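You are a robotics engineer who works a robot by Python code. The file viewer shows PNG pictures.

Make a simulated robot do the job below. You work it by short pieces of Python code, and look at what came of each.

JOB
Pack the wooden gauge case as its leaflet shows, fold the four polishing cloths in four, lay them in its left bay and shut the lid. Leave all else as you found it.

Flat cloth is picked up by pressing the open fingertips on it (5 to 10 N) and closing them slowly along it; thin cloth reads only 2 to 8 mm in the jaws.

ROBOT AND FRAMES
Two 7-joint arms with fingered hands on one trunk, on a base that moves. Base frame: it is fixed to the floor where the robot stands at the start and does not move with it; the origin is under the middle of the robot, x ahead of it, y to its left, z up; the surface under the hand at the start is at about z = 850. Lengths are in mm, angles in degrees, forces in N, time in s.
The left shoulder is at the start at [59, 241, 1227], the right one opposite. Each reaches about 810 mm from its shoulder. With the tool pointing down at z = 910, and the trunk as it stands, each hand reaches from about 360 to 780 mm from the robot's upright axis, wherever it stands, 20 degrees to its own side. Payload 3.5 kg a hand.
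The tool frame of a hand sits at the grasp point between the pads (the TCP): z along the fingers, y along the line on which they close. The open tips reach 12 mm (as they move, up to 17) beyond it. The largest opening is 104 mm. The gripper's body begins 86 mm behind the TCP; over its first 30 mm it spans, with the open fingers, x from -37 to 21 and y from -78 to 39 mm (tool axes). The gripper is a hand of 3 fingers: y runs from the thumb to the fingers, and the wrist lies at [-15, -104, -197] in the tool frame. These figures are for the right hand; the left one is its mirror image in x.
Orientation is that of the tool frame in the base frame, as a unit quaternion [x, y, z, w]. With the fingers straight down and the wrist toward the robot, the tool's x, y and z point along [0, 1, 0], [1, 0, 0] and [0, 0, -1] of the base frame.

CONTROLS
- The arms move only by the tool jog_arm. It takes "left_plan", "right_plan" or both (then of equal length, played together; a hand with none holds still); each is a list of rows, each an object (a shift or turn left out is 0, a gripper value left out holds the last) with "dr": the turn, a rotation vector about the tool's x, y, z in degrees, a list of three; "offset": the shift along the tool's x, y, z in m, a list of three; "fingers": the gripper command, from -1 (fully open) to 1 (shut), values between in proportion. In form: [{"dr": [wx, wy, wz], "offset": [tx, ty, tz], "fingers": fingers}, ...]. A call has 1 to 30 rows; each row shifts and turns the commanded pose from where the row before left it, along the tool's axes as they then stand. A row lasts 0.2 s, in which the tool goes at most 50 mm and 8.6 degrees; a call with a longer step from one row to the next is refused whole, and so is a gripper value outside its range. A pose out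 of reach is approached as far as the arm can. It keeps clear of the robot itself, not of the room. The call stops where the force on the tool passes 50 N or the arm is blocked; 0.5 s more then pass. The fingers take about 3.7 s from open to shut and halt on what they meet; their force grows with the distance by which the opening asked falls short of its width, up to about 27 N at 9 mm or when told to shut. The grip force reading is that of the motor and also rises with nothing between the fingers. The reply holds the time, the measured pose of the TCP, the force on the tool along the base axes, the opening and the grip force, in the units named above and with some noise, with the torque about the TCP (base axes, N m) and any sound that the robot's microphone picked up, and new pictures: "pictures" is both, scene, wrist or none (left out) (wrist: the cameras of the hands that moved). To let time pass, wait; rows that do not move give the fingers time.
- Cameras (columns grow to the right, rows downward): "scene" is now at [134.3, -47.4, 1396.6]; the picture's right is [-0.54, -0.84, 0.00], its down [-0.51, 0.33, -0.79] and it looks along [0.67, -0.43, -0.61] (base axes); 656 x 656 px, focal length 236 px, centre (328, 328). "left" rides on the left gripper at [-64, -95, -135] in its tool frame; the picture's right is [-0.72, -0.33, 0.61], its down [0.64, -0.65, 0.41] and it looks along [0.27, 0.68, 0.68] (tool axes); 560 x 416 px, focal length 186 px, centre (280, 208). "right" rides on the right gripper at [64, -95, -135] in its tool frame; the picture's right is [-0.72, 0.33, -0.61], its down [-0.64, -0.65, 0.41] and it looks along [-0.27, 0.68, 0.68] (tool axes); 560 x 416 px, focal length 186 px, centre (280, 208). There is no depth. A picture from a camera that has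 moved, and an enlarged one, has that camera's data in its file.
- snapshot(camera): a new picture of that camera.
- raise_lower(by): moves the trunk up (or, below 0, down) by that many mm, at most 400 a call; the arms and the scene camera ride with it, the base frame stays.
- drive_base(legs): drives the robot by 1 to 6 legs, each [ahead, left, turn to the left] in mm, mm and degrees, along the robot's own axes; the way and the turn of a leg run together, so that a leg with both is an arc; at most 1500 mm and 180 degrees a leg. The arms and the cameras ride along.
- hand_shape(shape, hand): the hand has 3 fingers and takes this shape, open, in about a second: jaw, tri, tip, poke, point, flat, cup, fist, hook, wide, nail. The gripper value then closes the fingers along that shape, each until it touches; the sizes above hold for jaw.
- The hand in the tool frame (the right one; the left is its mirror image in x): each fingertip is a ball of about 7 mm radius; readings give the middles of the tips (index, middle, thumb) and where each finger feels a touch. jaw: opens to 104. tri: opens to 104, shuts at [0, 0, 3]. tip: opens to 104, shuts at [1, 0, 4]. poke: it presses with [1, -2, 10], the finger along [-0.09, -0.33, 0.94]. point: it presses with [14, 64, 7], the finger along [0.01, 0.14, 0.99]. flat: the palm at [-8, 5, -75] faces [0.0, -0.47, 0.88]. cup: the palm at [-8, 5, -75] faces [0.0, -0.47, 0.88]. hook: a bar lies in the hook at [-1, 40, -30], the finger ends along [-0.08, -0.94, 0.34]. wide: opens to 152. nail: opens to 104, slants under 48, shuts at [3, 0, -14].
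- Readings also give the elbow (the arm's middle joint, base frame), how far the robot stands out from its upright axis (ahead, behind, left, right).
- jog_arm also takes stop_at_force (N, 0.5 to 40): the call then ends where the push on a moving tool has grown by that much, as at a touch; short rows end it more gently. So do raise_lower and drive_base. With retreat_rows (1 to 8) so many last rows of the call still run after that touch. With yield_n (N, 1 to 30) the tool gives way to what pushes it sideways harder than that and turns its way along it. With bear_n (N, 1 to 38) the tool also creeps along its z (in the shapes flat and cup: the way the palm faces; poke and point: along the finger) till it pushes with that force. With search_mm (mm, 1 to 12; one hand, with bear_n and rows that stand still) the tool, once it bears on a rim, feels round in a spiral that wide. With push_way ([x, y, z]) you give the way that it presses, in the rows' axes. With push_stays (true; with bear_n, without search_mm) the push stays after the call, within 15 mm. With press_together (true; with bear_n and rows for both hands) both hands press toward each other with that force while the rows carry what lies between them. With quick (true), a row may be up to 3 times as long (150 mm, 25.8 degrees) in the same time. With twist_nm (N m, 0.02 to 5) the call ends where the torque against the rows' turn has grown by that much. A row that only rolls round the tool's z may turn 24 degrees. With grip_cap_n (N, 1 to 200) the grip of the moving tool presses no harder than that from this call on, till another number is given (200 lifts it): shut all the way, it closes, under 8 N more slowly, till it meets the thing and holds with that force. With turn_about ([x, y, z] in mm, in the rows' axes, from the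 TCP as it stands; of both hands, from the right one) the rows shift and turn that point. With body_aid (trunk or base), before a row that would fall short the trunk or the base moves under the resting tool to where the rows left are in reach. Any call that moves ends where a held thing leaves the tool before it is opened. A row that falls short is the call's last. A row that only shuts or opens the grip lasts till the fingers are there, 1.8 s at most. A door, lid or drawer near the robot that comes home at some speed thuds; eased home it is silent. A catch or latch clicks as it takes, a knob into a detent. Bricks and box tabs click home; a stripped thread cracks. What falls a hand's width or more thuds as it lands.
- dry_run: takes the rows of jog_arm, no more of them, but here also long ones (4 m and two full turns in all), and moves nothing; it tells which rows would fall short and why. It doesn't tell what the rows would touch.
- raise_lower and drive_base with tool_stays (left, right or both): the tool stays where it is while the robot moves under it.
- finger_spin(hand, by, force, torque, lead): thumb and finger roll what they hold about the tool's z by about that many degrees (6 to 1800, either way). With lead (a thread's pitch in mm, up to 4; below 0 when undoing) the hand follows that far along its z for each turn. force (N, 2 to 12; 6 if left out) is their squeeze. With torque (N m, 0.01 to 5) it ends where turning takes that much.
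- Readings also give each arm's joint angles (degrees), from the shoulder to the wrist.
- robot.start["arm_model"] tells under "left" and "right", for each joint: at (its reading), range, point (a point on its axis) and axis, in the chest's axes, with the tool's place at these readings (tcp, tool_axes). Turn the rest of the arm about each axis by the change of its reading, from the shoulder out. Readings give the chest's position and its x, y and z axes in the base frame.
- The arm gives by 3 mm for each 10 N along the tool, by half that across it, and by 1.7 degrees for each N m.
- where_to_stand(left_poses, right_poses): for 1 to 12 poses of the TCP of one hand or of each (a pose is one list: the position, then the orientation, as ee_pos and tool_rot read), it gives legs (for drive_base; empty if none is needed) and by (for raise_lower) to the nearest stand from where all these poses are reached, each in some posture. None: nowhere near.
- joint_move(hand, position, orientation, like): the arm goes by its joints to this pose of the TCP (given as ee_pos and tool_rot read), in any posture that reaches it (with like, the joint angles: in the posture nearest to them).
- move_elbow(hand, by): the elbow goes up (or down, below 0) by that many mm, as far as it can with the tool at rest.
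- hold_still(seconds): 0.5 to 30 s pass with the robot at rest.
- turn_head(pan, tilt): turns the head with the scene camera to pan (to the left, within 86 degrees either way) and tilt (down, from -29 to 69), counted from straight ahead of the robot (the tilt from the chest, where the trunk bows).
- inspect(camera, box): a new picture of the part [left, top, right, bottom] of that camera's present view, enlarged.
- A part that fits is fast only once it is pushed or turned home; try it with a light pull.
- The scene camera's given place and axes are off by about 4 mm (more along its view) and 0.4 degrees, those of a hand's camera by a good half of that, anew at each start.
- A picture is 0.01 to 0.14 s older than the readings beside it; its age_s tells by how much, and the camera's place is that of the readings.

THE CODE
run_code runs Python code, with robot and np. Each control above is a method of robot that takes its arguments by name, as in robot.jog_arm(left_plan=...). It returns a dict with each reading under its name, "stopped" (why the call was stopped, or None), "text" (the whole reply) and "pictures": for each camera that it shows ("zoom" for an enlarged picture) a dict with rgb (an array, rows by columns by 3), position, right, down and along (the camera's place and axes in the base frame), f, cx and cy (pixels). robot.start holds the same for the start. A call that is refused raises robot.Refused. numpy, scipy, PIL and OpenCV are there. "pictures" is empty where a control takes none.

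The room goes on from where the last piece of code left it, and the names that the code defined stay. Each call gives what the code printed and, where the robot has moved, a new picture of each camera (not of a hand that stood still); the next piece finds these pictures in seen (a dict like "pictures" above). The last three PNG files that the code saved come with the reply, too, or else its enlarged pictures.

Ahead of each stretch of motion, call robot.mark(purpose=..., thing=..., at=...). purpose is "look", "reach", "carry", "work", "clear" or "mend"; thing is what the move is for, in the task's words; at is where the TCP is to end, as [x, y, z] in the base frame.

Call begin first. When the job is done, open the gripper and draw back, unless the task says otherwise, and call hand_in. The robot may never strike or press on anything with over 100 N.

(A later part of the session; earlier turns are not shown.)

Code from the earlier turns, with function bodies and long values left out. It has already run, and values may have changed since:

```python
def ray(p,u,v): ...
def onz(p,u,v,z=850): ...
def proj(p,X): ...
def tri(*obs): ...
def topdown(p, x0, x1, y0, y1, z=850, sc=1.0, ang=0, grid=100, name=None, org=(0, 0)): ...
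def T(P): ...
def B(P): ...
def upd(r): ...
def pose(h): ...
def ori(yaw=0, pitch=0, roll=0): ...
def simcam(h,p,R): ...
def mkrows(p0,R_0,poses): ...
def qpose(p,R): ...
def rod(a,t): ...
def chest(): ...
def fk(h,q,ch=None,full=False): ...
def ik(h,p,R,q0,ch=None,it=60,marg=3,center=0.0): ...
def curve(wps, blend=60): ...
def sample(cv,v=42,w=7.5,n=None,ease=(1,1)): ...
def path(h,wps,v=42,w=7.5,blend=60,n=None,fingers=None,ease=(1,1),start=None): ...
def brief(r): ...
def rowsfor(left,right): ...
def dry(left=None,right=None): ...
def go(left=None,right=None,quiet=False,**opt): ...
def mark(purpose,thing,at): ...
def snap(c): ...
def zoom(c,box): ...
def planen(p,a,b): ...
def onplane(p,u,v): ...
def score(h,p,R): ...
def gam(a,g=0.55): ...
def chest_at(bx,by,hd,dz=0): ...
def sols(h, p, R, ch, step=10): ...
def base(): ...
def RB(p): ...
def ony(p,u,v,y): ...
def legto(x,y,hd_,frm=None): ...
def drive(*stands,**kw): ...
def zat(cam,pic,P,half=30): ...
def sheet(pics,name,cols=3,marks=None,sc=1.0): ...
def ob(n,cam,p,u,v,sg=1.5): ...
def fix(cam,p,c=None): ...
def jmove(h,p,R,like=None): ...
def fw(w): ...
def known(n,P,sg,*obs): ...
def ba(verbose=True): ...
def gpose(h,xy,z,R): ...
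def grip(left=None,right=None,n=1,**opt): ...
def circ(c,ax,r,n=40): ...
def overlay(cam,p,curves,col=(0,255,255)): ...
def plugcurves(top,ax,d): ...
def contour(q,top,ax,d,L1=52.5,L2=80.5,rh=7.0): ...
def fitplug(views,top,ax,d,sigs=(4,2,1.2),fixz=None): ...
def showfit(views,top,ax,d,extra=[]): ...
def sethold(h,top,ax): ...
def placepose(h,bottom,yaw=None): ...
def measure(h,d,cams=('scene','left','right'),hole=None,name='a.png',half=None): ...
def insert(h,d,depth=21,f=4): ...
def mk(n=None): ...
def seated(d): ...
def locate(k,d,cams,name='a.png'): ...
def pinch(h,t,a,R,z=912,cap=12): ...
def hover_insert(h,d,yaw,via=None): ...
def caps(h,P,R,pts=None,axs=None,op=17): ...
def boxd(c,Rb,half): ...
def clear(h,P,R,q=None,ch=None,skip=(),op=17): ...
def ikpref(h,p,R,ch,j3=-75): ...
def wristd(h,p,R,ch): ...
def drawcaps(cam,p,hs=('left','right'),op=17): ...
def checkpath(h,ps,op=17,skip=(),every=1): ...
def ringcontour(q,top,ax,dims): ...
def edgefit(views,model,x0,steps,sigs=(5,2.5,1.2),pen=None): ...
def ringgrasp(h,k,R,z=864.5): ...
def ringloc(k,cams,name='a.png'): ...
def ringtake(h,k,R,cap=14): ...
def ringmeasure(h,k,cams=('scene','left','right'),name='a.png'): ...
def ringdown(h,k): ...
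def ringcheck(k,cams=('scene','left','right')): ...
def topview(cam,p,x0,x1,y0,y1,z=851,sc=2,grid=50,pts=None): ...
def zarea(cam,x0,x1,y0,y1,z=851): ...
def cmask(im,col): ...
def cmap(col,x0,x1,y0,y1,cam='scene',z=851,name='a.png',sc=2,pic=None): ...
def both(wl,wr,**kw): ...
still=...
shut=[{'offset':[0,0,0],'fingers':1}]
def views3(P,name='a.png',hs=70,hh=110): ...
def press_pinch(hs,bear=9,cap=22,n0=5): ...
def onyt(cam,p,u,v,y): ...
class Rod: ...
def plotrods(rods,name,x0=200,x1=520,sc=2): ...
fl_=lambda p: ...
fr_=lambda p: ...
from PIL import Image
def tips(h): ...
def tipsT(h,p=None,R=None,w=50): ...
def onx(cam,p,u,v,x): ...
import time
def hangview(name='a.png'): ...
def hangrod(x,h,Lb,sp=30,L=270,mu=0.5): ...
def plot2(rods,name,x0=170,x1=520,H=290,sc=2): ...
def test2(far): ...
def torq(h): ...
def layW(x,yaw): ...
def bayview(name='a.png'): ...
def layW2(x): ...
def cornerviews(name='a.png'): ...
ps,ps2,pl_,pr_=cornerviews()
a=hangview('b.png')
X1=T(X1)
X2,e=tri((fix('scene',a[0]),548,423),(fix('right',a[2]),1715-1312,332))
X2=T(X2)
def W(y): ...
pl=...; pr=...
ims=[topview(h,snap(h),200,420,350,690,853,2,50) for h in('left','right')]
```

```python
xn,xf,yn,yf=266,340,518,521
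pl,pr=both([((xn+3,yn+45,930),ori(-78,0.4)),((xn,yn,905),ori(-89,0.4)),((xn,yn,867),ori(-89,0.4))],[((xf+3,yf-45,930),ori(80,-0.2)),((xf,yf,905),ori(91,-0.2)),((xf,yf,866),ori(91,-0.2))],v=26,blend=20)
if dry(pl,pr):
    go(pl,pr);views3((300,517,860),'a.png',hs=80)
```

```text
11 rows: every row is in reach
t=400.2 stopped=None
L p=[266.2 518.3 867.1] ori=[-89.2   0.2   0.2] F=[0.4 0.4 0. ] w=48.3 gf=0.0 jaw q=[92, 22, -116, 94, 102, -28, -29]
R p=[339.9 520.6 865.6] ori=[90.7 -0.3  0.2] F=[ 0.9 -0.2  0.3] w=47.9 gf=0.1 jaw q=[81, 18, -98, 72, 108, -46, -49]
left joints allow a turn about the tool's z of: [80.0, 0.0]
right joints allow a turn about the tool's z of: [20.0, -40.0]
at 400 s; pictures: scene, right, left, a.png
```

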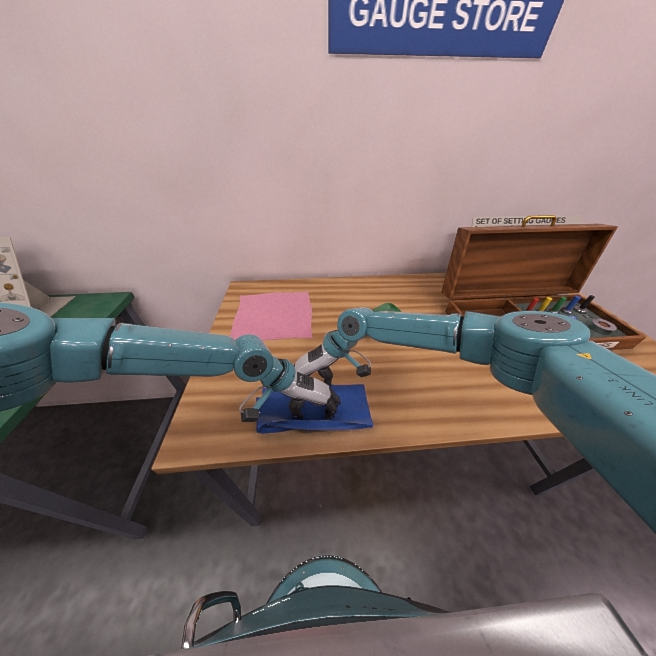

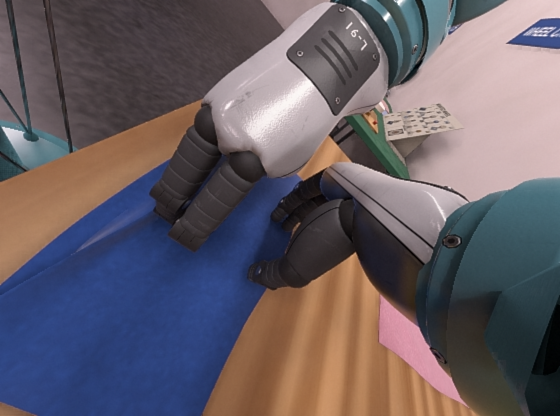

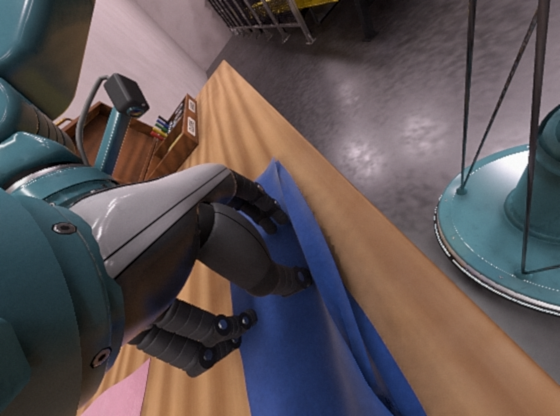

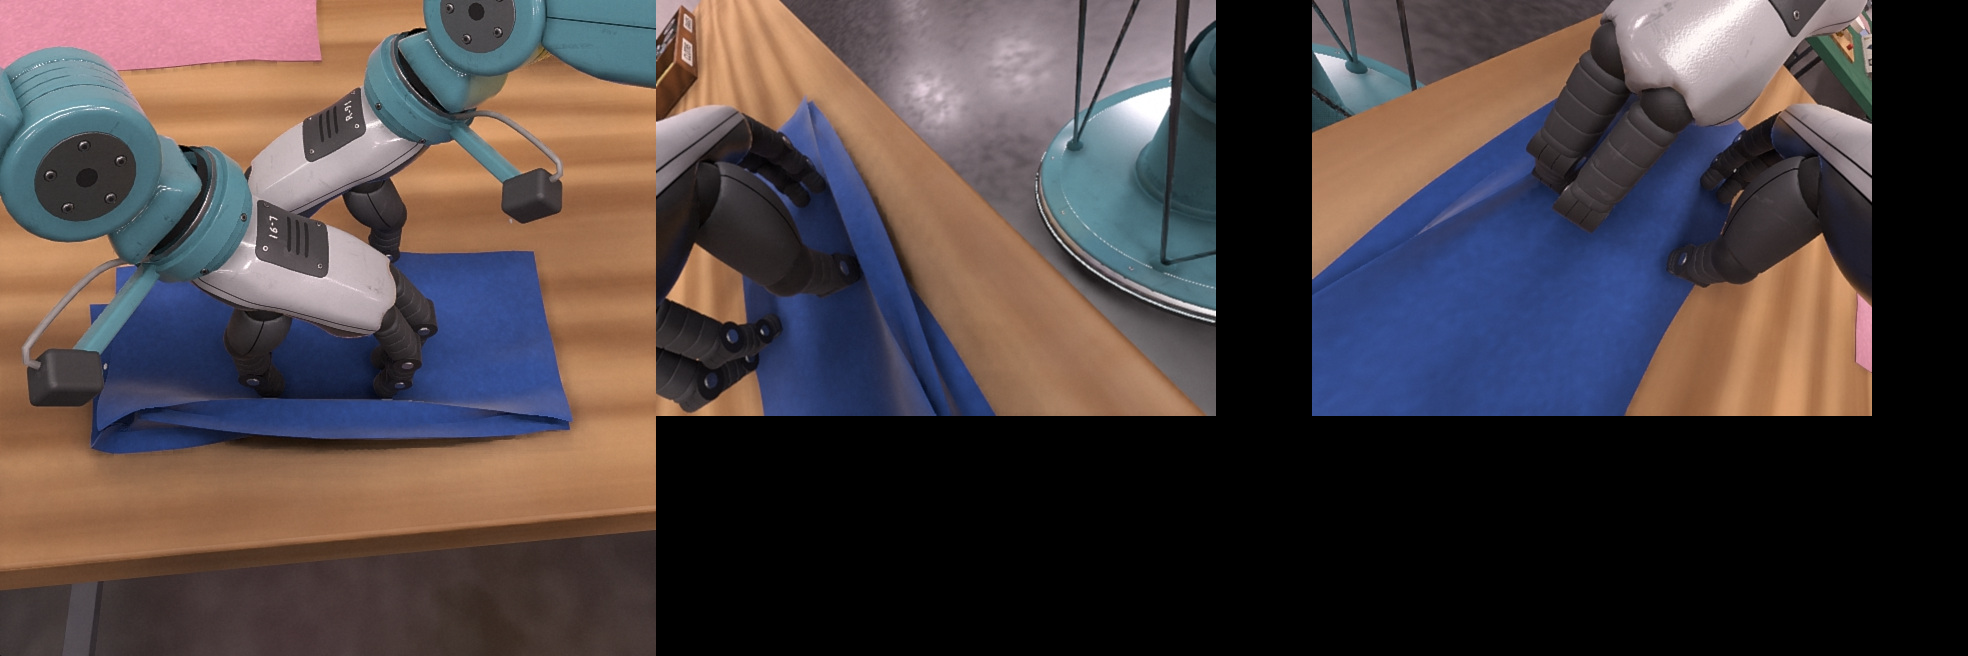

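```python
press_pinch(['left','right'],bear=8,cap=20,n0=5)
C,P,p=cmap('blue',190,470,340,710,name='c.png')
views3((300,517,860),'a.png',hs=80)
```

```text
t=404.6 stopped=None
L p=[266.9 516.9 863.5] ori=[-89.1   0.7   0.1] F=[-0.1  0.2  7.9] w=0.0 gf=19.5 jaw q=[91, 22, -115, 94, 102, -28, -30]
R p=[340.9 521.  864.1] ori=[90.6 -0.3 -0.1] F=[ 1.2 -1.8  9.5] w=0.0 gf=19.7 jaw q=[80, 18, -98, 71, 108, -46, -50]
left_mean force: [0.43, 0.1, 7.22]
right_mean force: [0.15, -1.23, 7.61]
left joints allow a turn about the tool's z of: [70.0, 0.0]
right joints allow a turn about the tool's z of: [20.0, -40.0]
left [[-6.2, 0.3, 2.5], [11.0, 2.9, 2.8], [2.5, -12.3, 3.4]]
right [[7.3, 4.3, 4.8], [-7.4, 3.4, 5.0], [0.7, -10.4, 3.4]]
blue area 17105 {'FL': [344.0, 625.0], 'FR': [355.0, 413.0], 'NL': [256.0, 633.0], 'NR': [235.0, 412.0]}
at 405 s; pictures: scene, right, left, c.png, a.png
```

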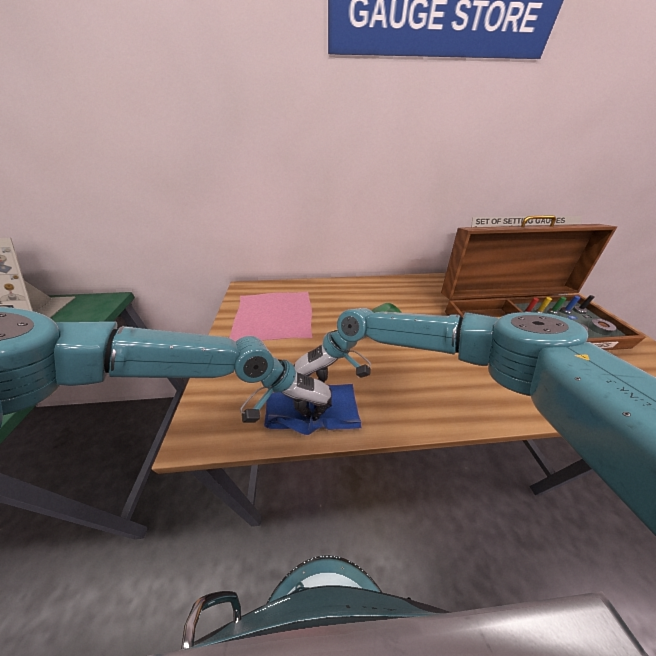

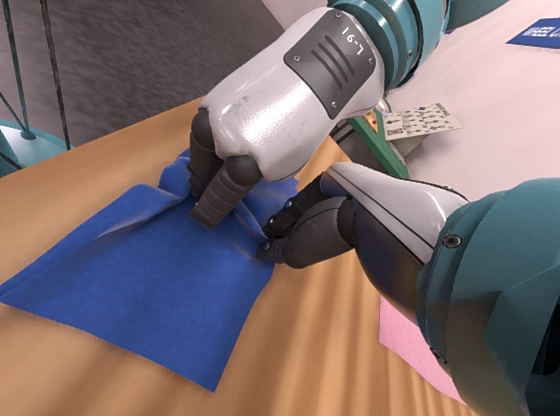

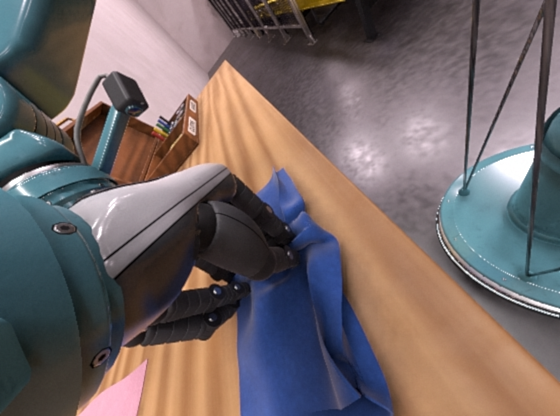

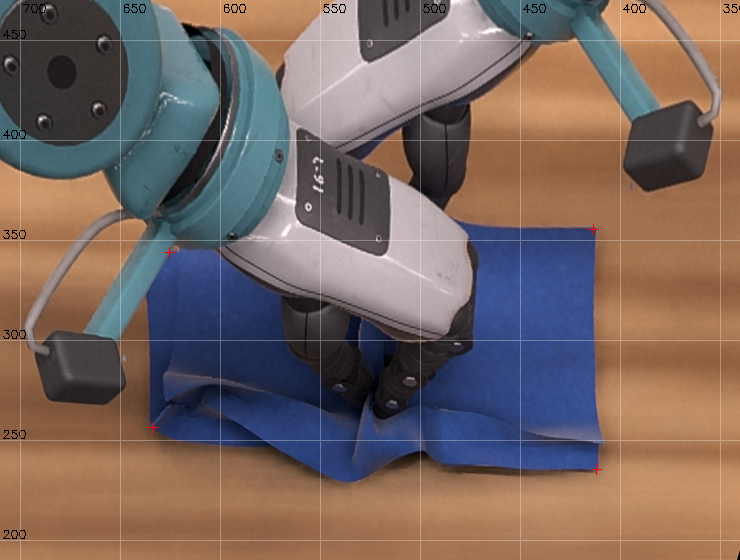

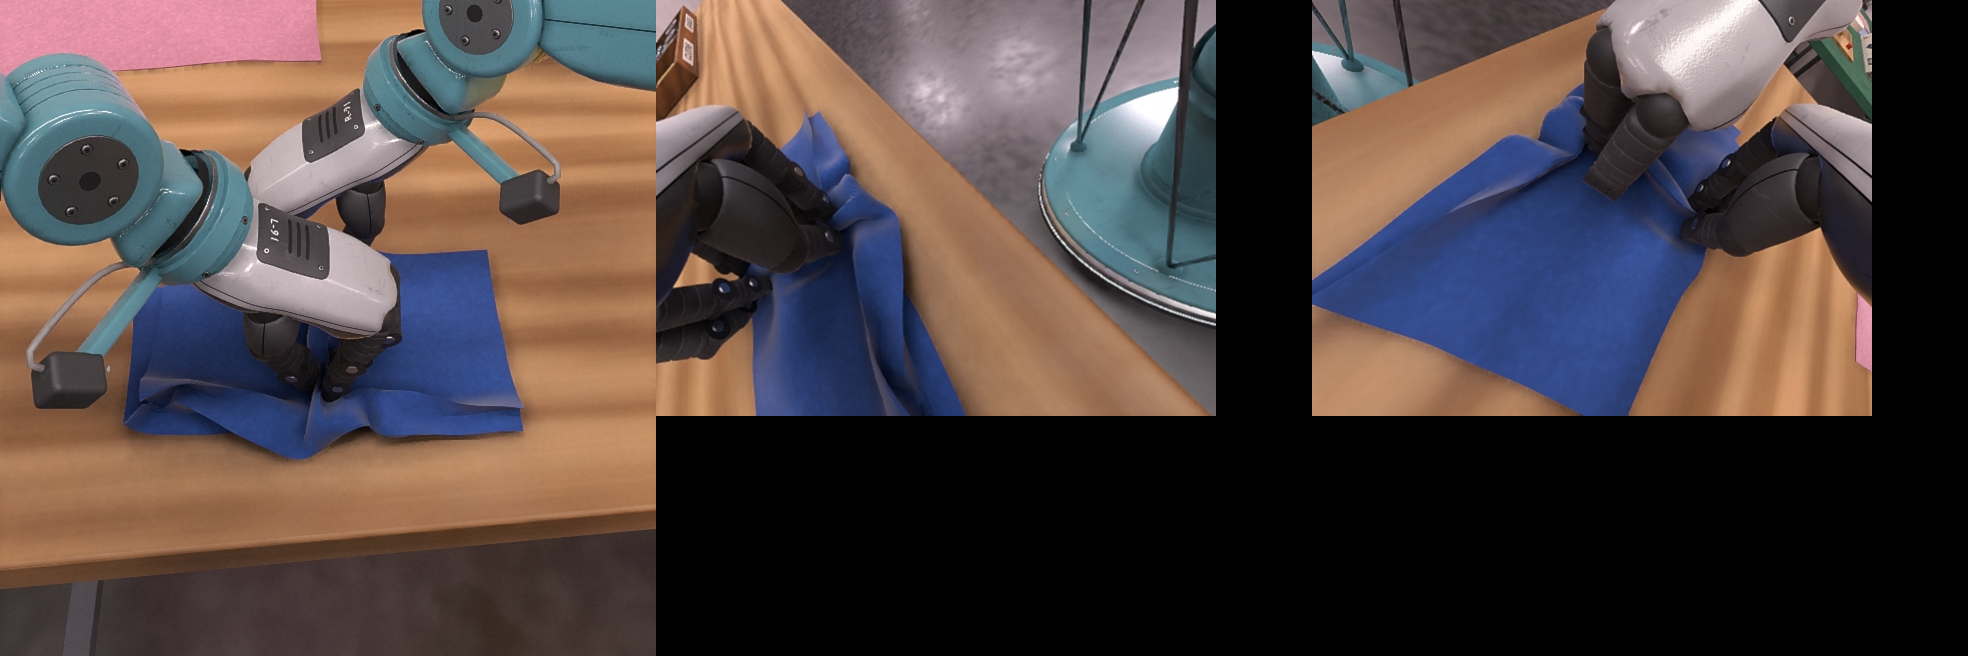

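```python
mark('work','blue polishing cloth',(320,519,1030))
pl,pr=both([((267,517,900),ori(-89,0.5)),((285,519,1036),ori(-90,0))],[((341,521,901),ori(90.5,0)),((359,519,1037),ori(90,0))],v=22,blend=25)
if dry(pl,pr):
    go(pl,pr);time.sleep(2)
    s=fix('scene',snap('scene'));c=(pose('left')[0]+pose('right')[0])/2
    sheet([zat('scene',s,c-[20,0,70],34),zoom('left',[215,205,395,339]),zoom('right',[115,160,305,301])],'a.png',3)
```

```text
10 rows: every row is in reach
t=407.1 stopped=None
L p=[ 284.3  519.6 1031.1] ori=[-89.9  -0.3  -0.3] F=[ 1.6 -0.3 -0.6] w=0.0 gf=20.2 jaw q=[107, 26, -105, 98, 116, -46, -29]
R p=[ 358.2  518.6 1032. ] ori=[90.1  0.2  0.2] F=[-0.4  0.  -0.1] w=0.0 gf=19.9 jaw q=[96, 21, -90, 77, 114, -60, -40]
left joints allow a turn about the tool's z of: [70.0, -20.0]
right joints allow a turn about the tool's z of: [90.0, -50.0]
at 408 s; pictures: scene, right, left, a.png
```

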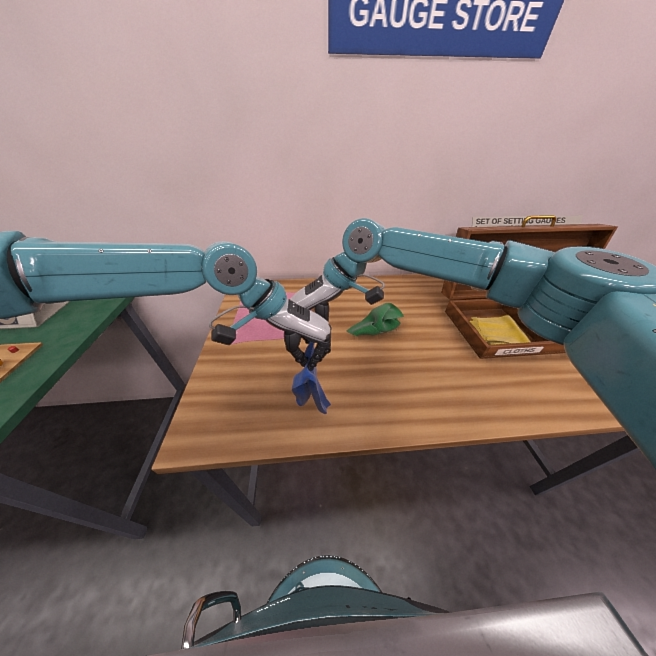

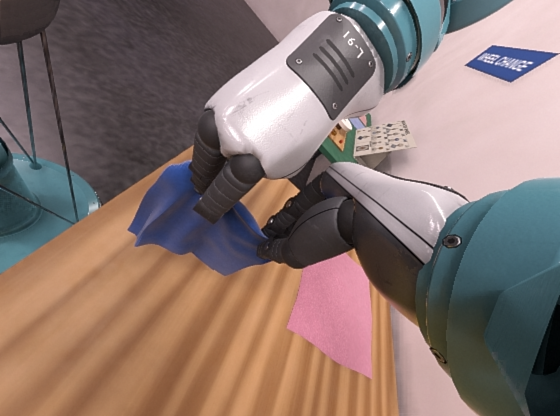

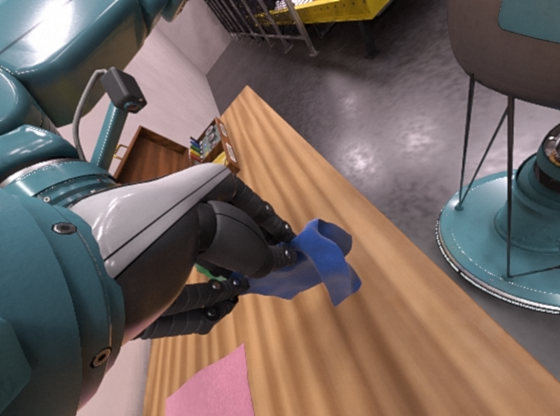

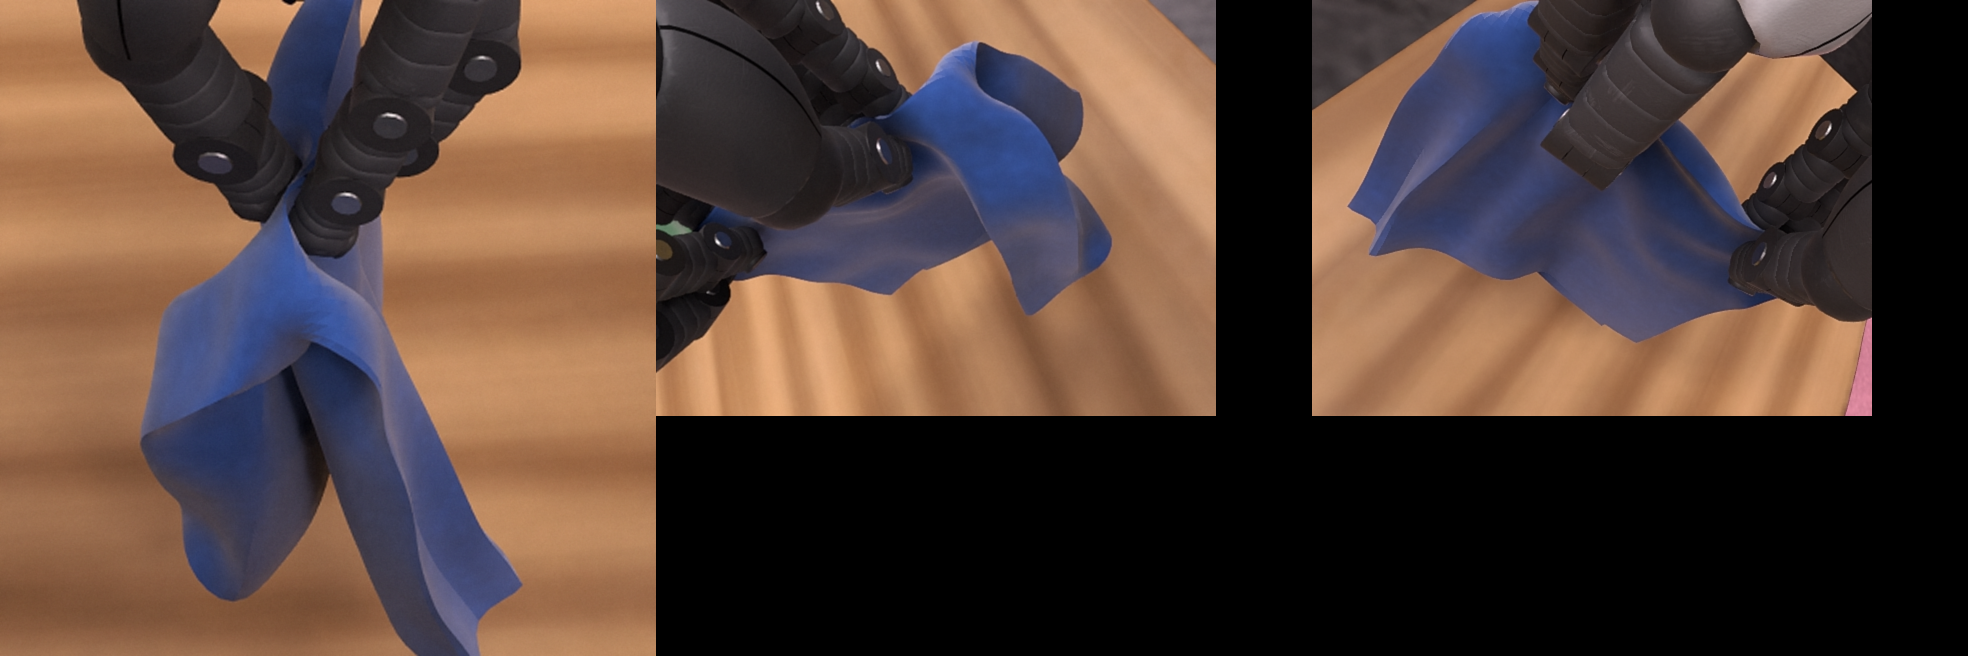

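```python
mark('carry','blue polishing cloth',(520,-122,890))
drive((-4,55,0.5))
def layW(x,yaw): return [((x-10,64,1008),ori(yaw,0)),((x,15,990),None),((x,-50,963),None)]
pl,pr=both(layW(482,-90),layW(556,90),v=20,blend=20)
if dry(pl,pr):
    go(pl,pr);bayview()
```

```text
t=411.2 stopped=None
L p=[ 440.7   59.5 1030.9] ori=[-88.7  -0.3  -0.3] F=[ 1.6 -0.1 -0.1] w=0.0 gf=20.5 jaw q=[107, 26, -105, 98, 116, -46, -29]
R p=[ 514.4   59.8 1032.2] ori=[91.3  0.2  0.2] F=[ 0.1 -0.2  0.1] w=0.0 gf=20.1 jaw q=[96, 21, -90, 77, 114, -60, -40]
base [-2.2 50.9  1.6]
10 rows: every row is in reach
t=413.9 stopped=None
L p=[482.1 -49.8 962.9] ori=[-89.9  -0.1   0.1] F=[1.6 0.6 0.4] w=0.0 gf=19.9 jaw q=[96, 3, -103, 69, 115, -45, -36]
R p=[555.6 -50.8 962.8] ori=[90.2 -0.2 -0.2] F=[0.2 0.6 0. ] w=0.0 gf=19.7 jaw q=[88, 30, -89, 68, 116, -63, -60]
left joints allow a turn about the tool's z of: [40.0, -20.0]
right joints allow a turn about the tool's z of: [90.0, -40.0]
at 414 s; pictures: scene, right, left, a.png
```

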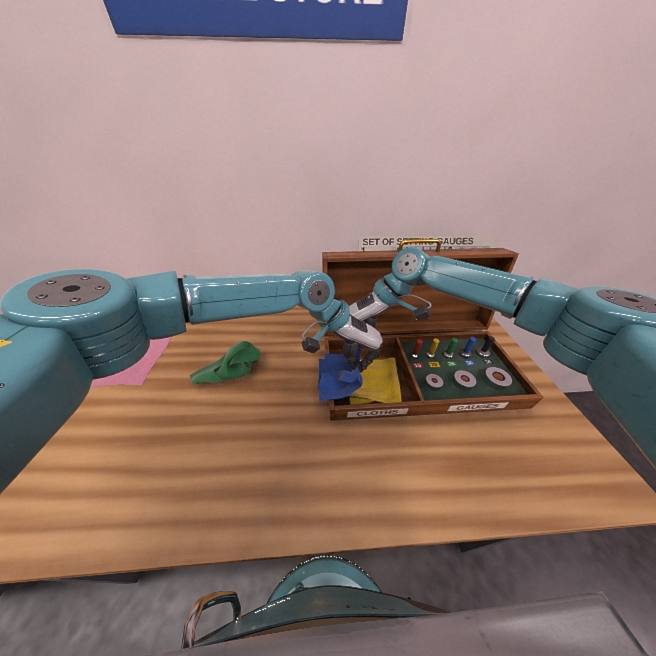

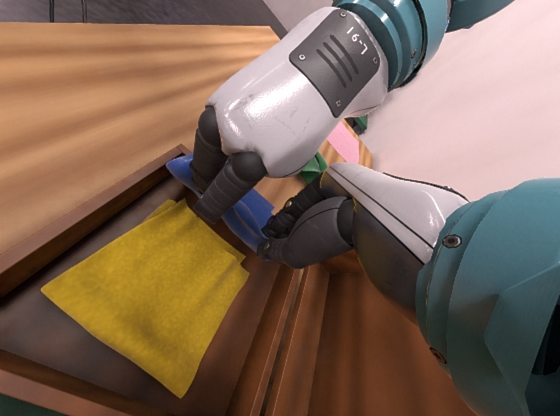

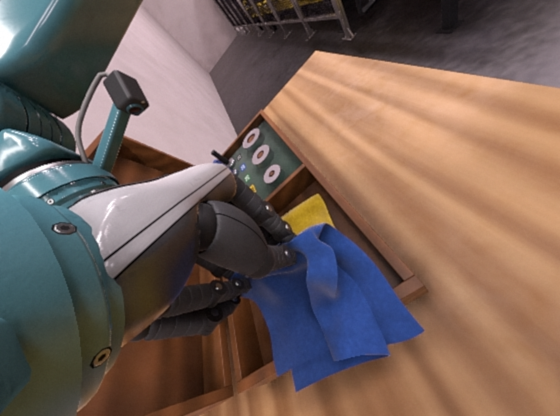

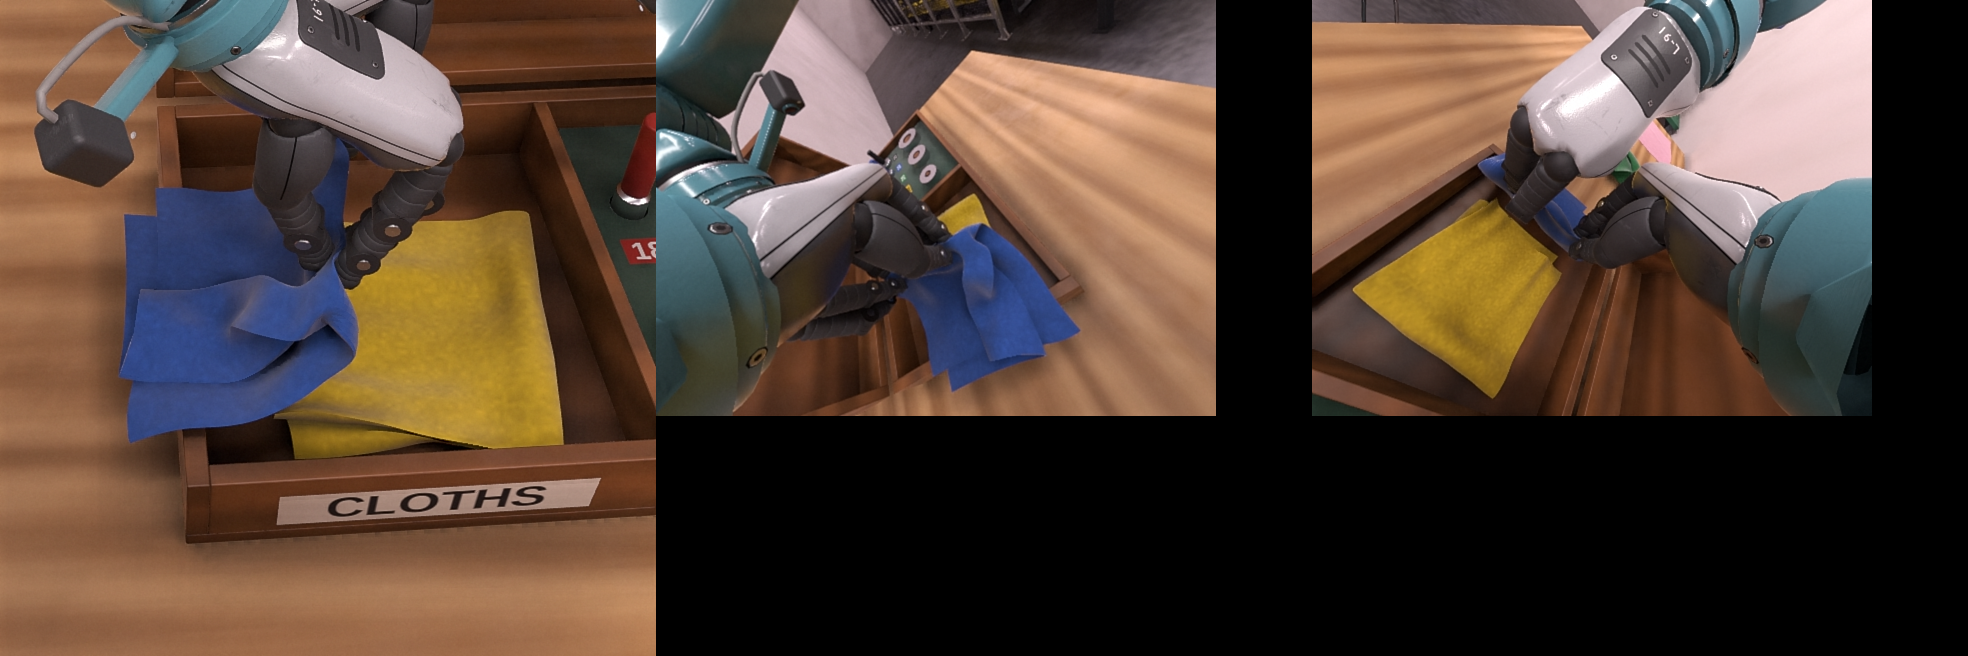

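```python
def layW2(x): return [((x,-80,930),None),((x,-110,907),None),((x,-126,894),None)]
pl,pr=both(layW2(484),layW2(557.5),v=16,blend=15)
if dry(pl,pr):
    go(pl,pr);bayview()
```

```text
9 rows: every row is in reach
t=416.2 stopped=None
L p=[ 483.7 -126.1  894.6] ori=[-89.9  -0.    0.1] F=[ 1.3  0.3 -0.2] w=0.0 gf=19.6 jaw q=[81, -16, -94, 41, 106, -50, -45]
R p=[ 557.1 -125.6  894.5] ori=[90.2 -0.2 -0.2] F=[0.1 0.4 0. ] w=0.0 gf=20.1 jaw q=[79, 35, -86, 62, 117, -64, -74]
left joints allow a turn about the tool's z of: [10.0, -20.0]
right joints allow a turn about the tool's z of: [40.0, -30.0]
at 416 s; pictures: scene, right, left, a.png
```

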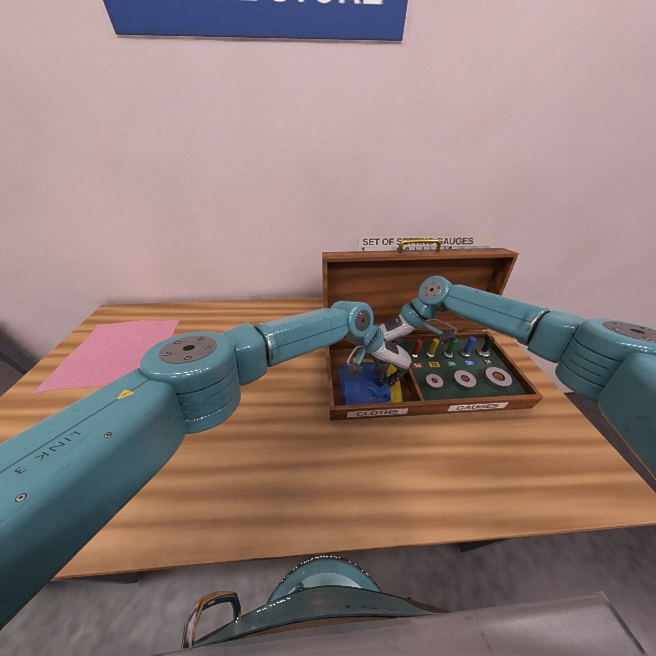

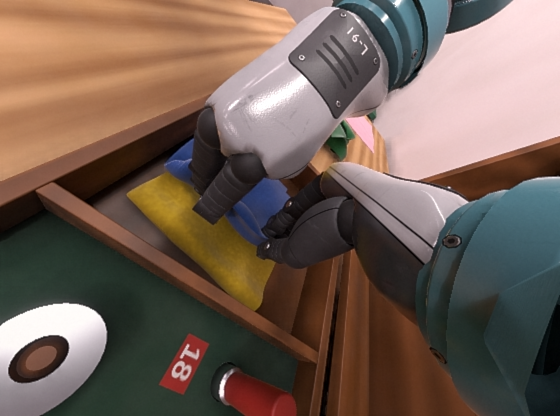

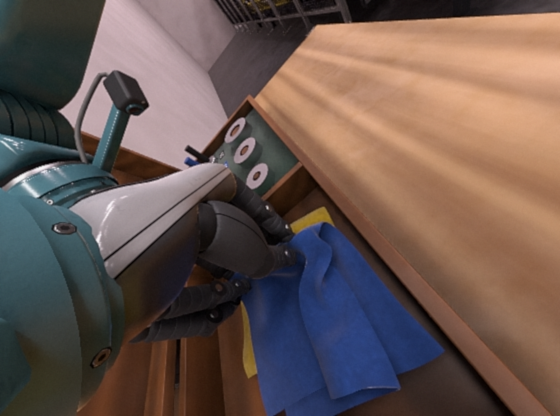

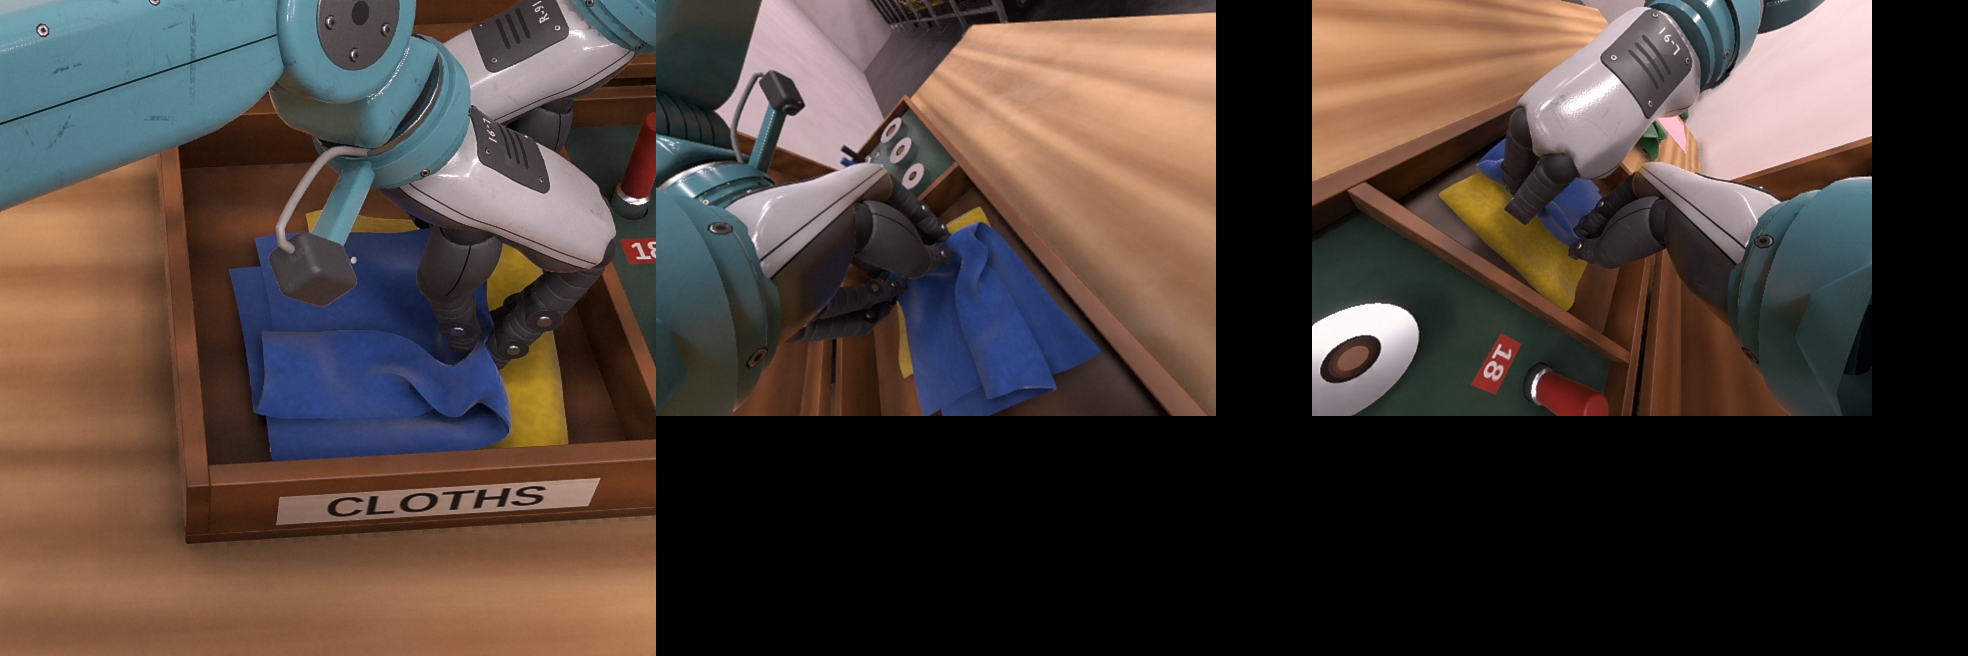

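```python
mark('clear','blue polishing cloth',(480,60,970))
pl,pr=both([((483.7,-127,890),None)],[((557,-127,890),None)],v=10)
go(pl,pr,quiet=True)
grip(left=fw(20),right=fw(20))
bx,by,_=base()
pl,pr=both([((482,-124,935),None),((474,-55,972),ori(-80,0)),((480,90,980),ori(-35,0)),((bx+500,by+117,972),ori(0,0))],
           [((557,-127,935),None),((552,-130,972),ori(80,0)),((520,-95,980),ori(35,0)),((bx+500,by-117,972),ori(0,0))],v=36,blend=30,fl=fw(20),fr=fw(20))
for p_ in(pl,pr): p_[4][2]=fw(34)
if dry(pl,pr):
    go(pl,pr)
    s=fix('scene',snap('scene'));c=zat('scene',s,(515,-85,870),44)
    a=zoom('right',[150,170,350,370]);b=zoom('left',[400,0,560,200])
    sheet([c,a,b],'a.png',3)
    C,P,p=cmap('blue',400,660,-220,50,z=872,name='c.png')
```

```text
t=418.2 stopped=None
L p=[ 483.9 -127.   890. ] ori=[-89.9  -0.    0.1] F=[0.3 1.  0.2] w=20.5 gf=7.6 jaw q=[80, -16, -94, 40, 106, -50, -46]
R p=[ 557.  -126.4  889.7] ori=[90.2 -0.2 -0.2] F=[0.5 0.2 0.5] w=18.6 gf=0.1 jaw q=[79, 35, -86, 61, 117, -63, -75]
left_mean force: [0.78, 0.81, 0.15]
right_mean force: [0.42, -0.03, 0.3]
left joints allow a turn about the tool's z of: [0.0, -20.0]
right joints allow a turn about the tool's z of: [40.0, -30.0]
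16 rows: every row is in reach
t=422.4 stopped=None
L p=[499.3 167.6 971.6] ori=[ 0.   0.1 -0.3] F=[-0.1  0.3  0.1] w=33.4 gf=0.0 jaw q=[96, 34, -101, 114, 47, -74, 87]
R p=[498.6 -66.4 972.5] ori=[-0.4 -0.3  0.4] F=[ 1.1 -0.9 -0.1] w=31.5 gf=0.1 jaw q=[94, 38, -100, 117, 47, -77, 88]
left joints allow a turn about the tool's z of: [210.0, -120.0]
right joints allow a turn about the tool's z of: [110.0, -220.0]
blue area 17153 {'FL': [570.0, -24.0], 'FR': [583.0, -157.0], 'NL': [442.0, -19.0], 'NR': [444.0, -136.0]}
at 422 s; pictures: scene, right, left, a.png, c.png
```

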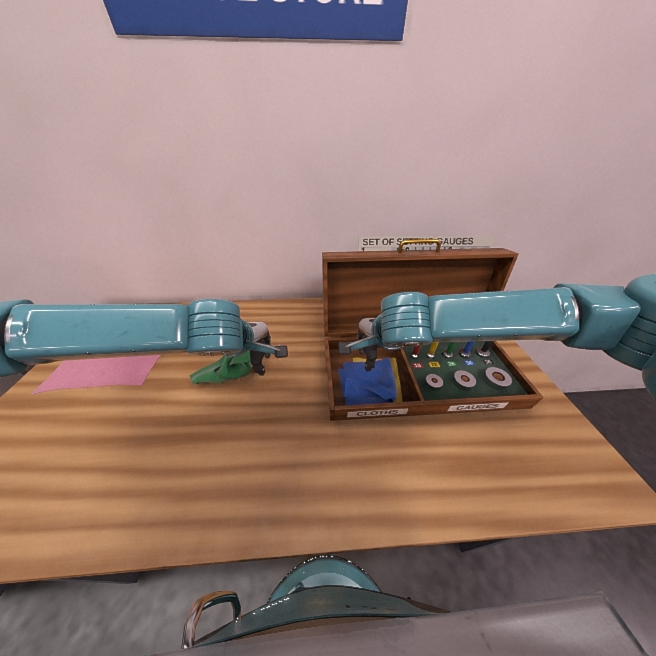

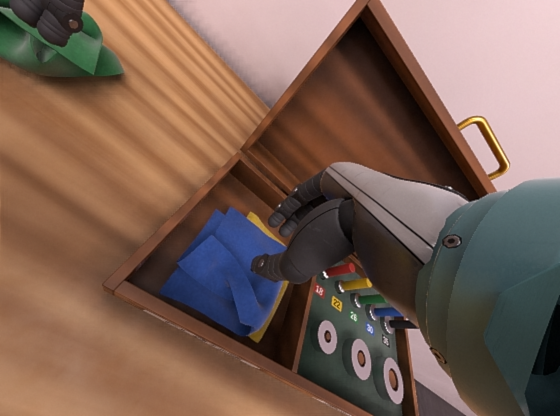

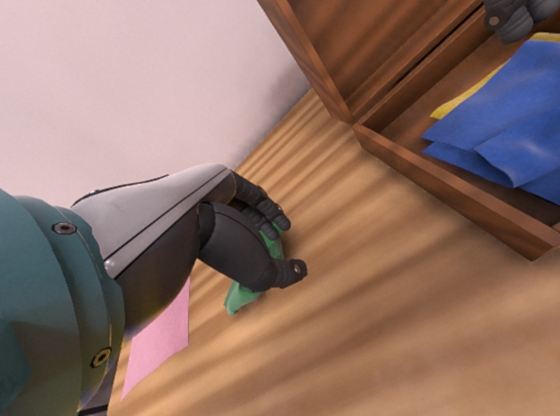

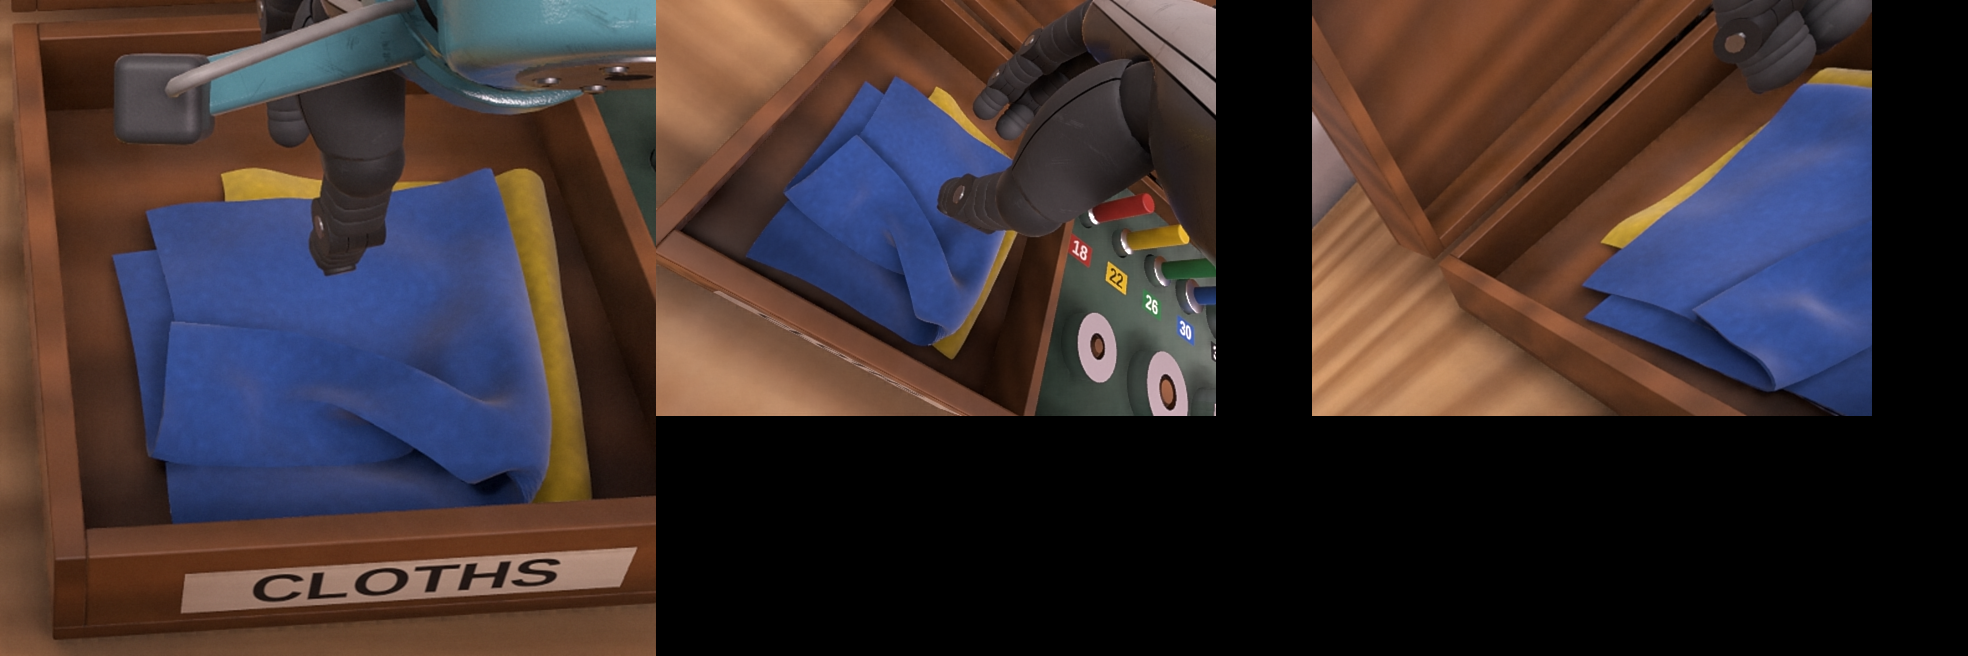

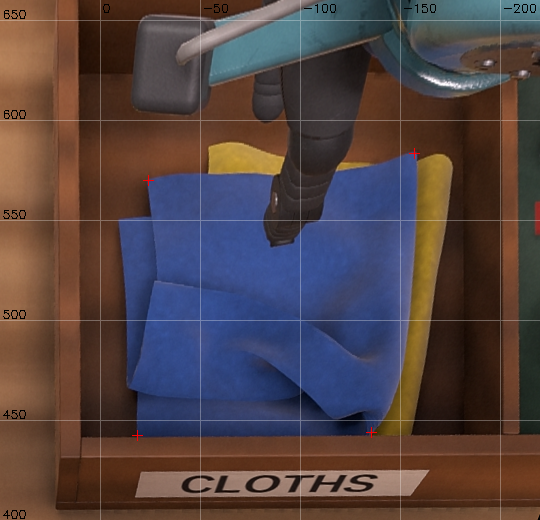

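```python
F=lambda cam,p:fix(cam,p)
def t3(*obs):
    X,e=tri(*[(fix(c_,p_),u,v) for c_,p_,u,v in obs]);return T(X),e
print('flap tip',t3(('scene',c,171,322),('right',a,857-656,136),('left',b,1694-1312,311)))
print('flap root',t3(('scene',c,148,456),('right',a,785-656,190),('left',b,1773-1312,390)))
print('top corner',t3(('scene',c,147,211),('right',a,895-656,77),('left',b,1584-1312,286)))
print('l3 corner',t3(('scene',c,113,256),('right',a,866-656,82),('left',b,1586-1312,318)))
print('yellow corner',t3(('scene',c,221,173),('right',a,935-656,87),('left',b,1602-1312,241)))
print('flap mid kink',t3(('scene',c,335,405),('right',a,895-656,232)))
print('flap R nose',t3(('scene',c,476,484),('right',a,915-656,318)))
a2=zoom('right',[170,215,280,305]);b2=zoom('left',[450,90,560,195]);c2=zat('scene',fix('scene',snap('scene')),(495,-55,872),22)
sheet([c2,a2,b2],'a.png',3)
```

```text
flap tip (array([511.9, -26.7, 881.5]), [1.0, 1.0, 0.7])
flap root (array([466.7, -14.4, 871.8]), [0.9, 1.0, 0.6])
top corner (array([576.7, -25.6, 862.8]), [0.8, 0.5, 0.7])
l3 corner (array([560.6, -11.5, 857.6]), [0.7, 0.7, 0.7])
yellow corner (array([596.3, -56.6, 860.3]), [0.7, 0.8, 0.2])
flap mid kink (array([477.1, -77.8, 881. ]), [1.2, 1.2])
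flap R nose (array([ 446.5, -116.5,  877. ]), [1.1, 1.1])
at 422 s; pictures: a.png
```

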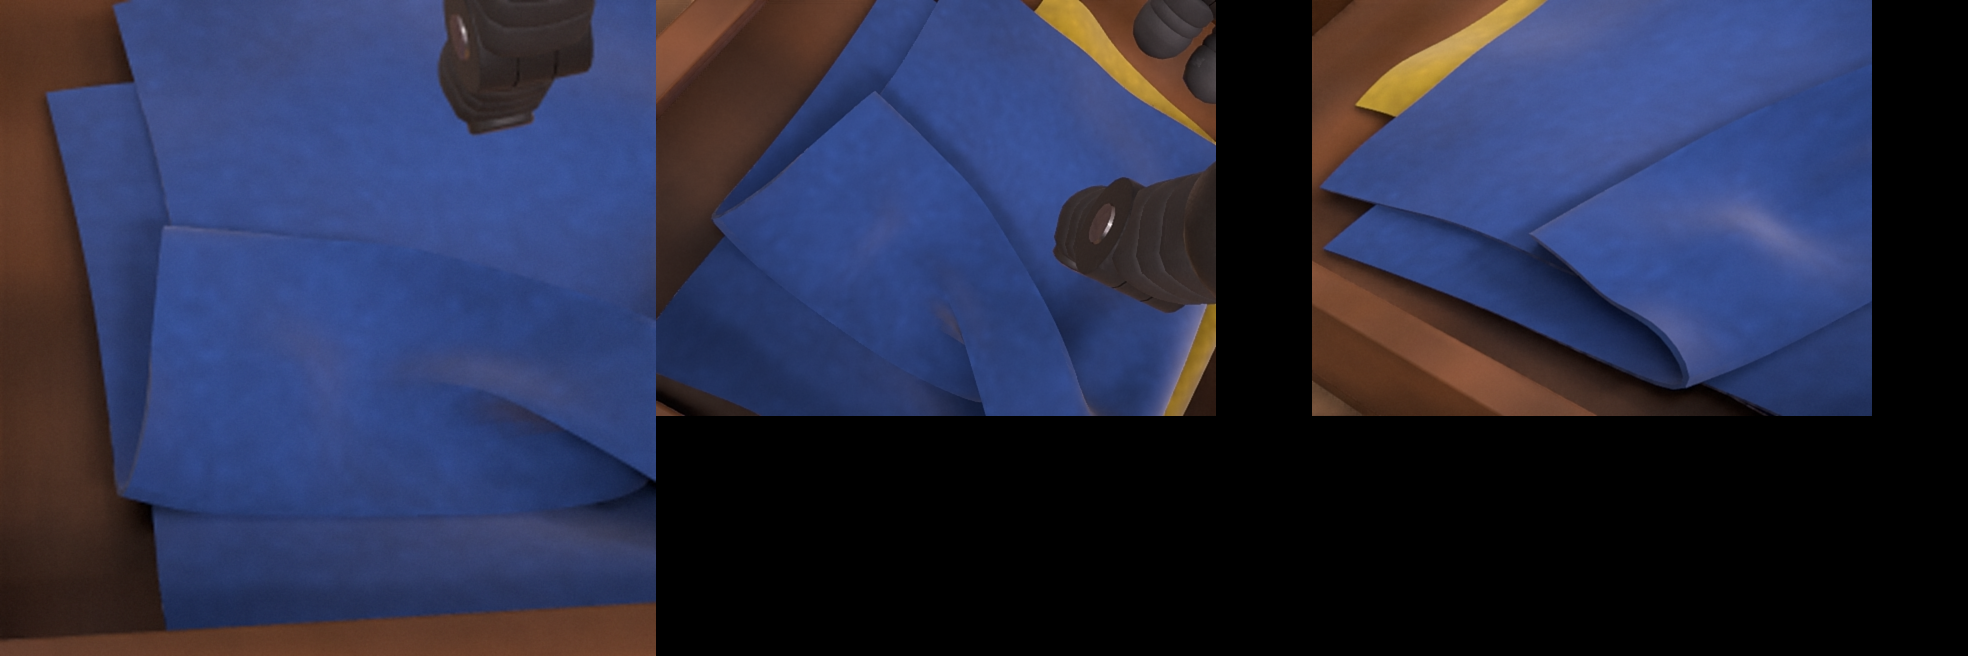

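```python
mark('mend','blue polishing cloth',(503,-45,885))
pr=path('right',[((503,-45,915),ori(0,0)),((503,-45,885.5),ori(0,0))],v=20,blend=15,fingers=fw(26))
go(right=pr)
a2=zoom('right',[190,180,330,300]);b2=zoom('left',[440,40,560,200])
r=upd(robot.jog_arm(right_plan=shut+still,grip_cap_n=10));brief(r)
a3=zoom('right',[190,180,330,300]);b3=zoom('left',[440,40,560,200])
sheet([a2,b2,a3,b3],'a.png',2)
```

```text
t=424.2 stopped=None
L p=[499.  167.3 971.5] ori=[ 0.   0.1 -0.2] F=[-0.5  0.4  0. ] w=33.4 gf=0.1 jaw q=[96, 34, -101, 114, 47, -74, 87]
R p=[503.2 -45.9 885. ] ori=[ 0.  -0.  -0.4] F=[ 0.9 -0.5  0.4] w=27.7 gf=0.1 jaw q=[84, 32, -104, 108, 35, -72, 93]
right joints allow a turn about the tool's z of: [120.0, -50.0]
t=426.7 stopped=None
L p=[498.9 167.4 971.5] ori=[ 0.   0.1 -0.2] F=[-0.3  0.2  0.2] w=33.4 gf=0.1 jaw q=[96, 34, -101, 114, 47, -74, 87]
R p=[503.  -45.9 885. ] ori=[ 0.  -0.  -0.4] F=[ 0.7 -0.5  0.7] w=0.0 gf=9.5 jaw q=[84, 32, -104, 108, 35, -72, 93]
left_mean force: [-0.18, 0.2, 0.0]
right_mean force: [0.43, -0.7, 0.5]
right joints allow a turn about the tool's z of: [120.0, -50.0]
at 427 s; pictures: scene, right, a.png
```

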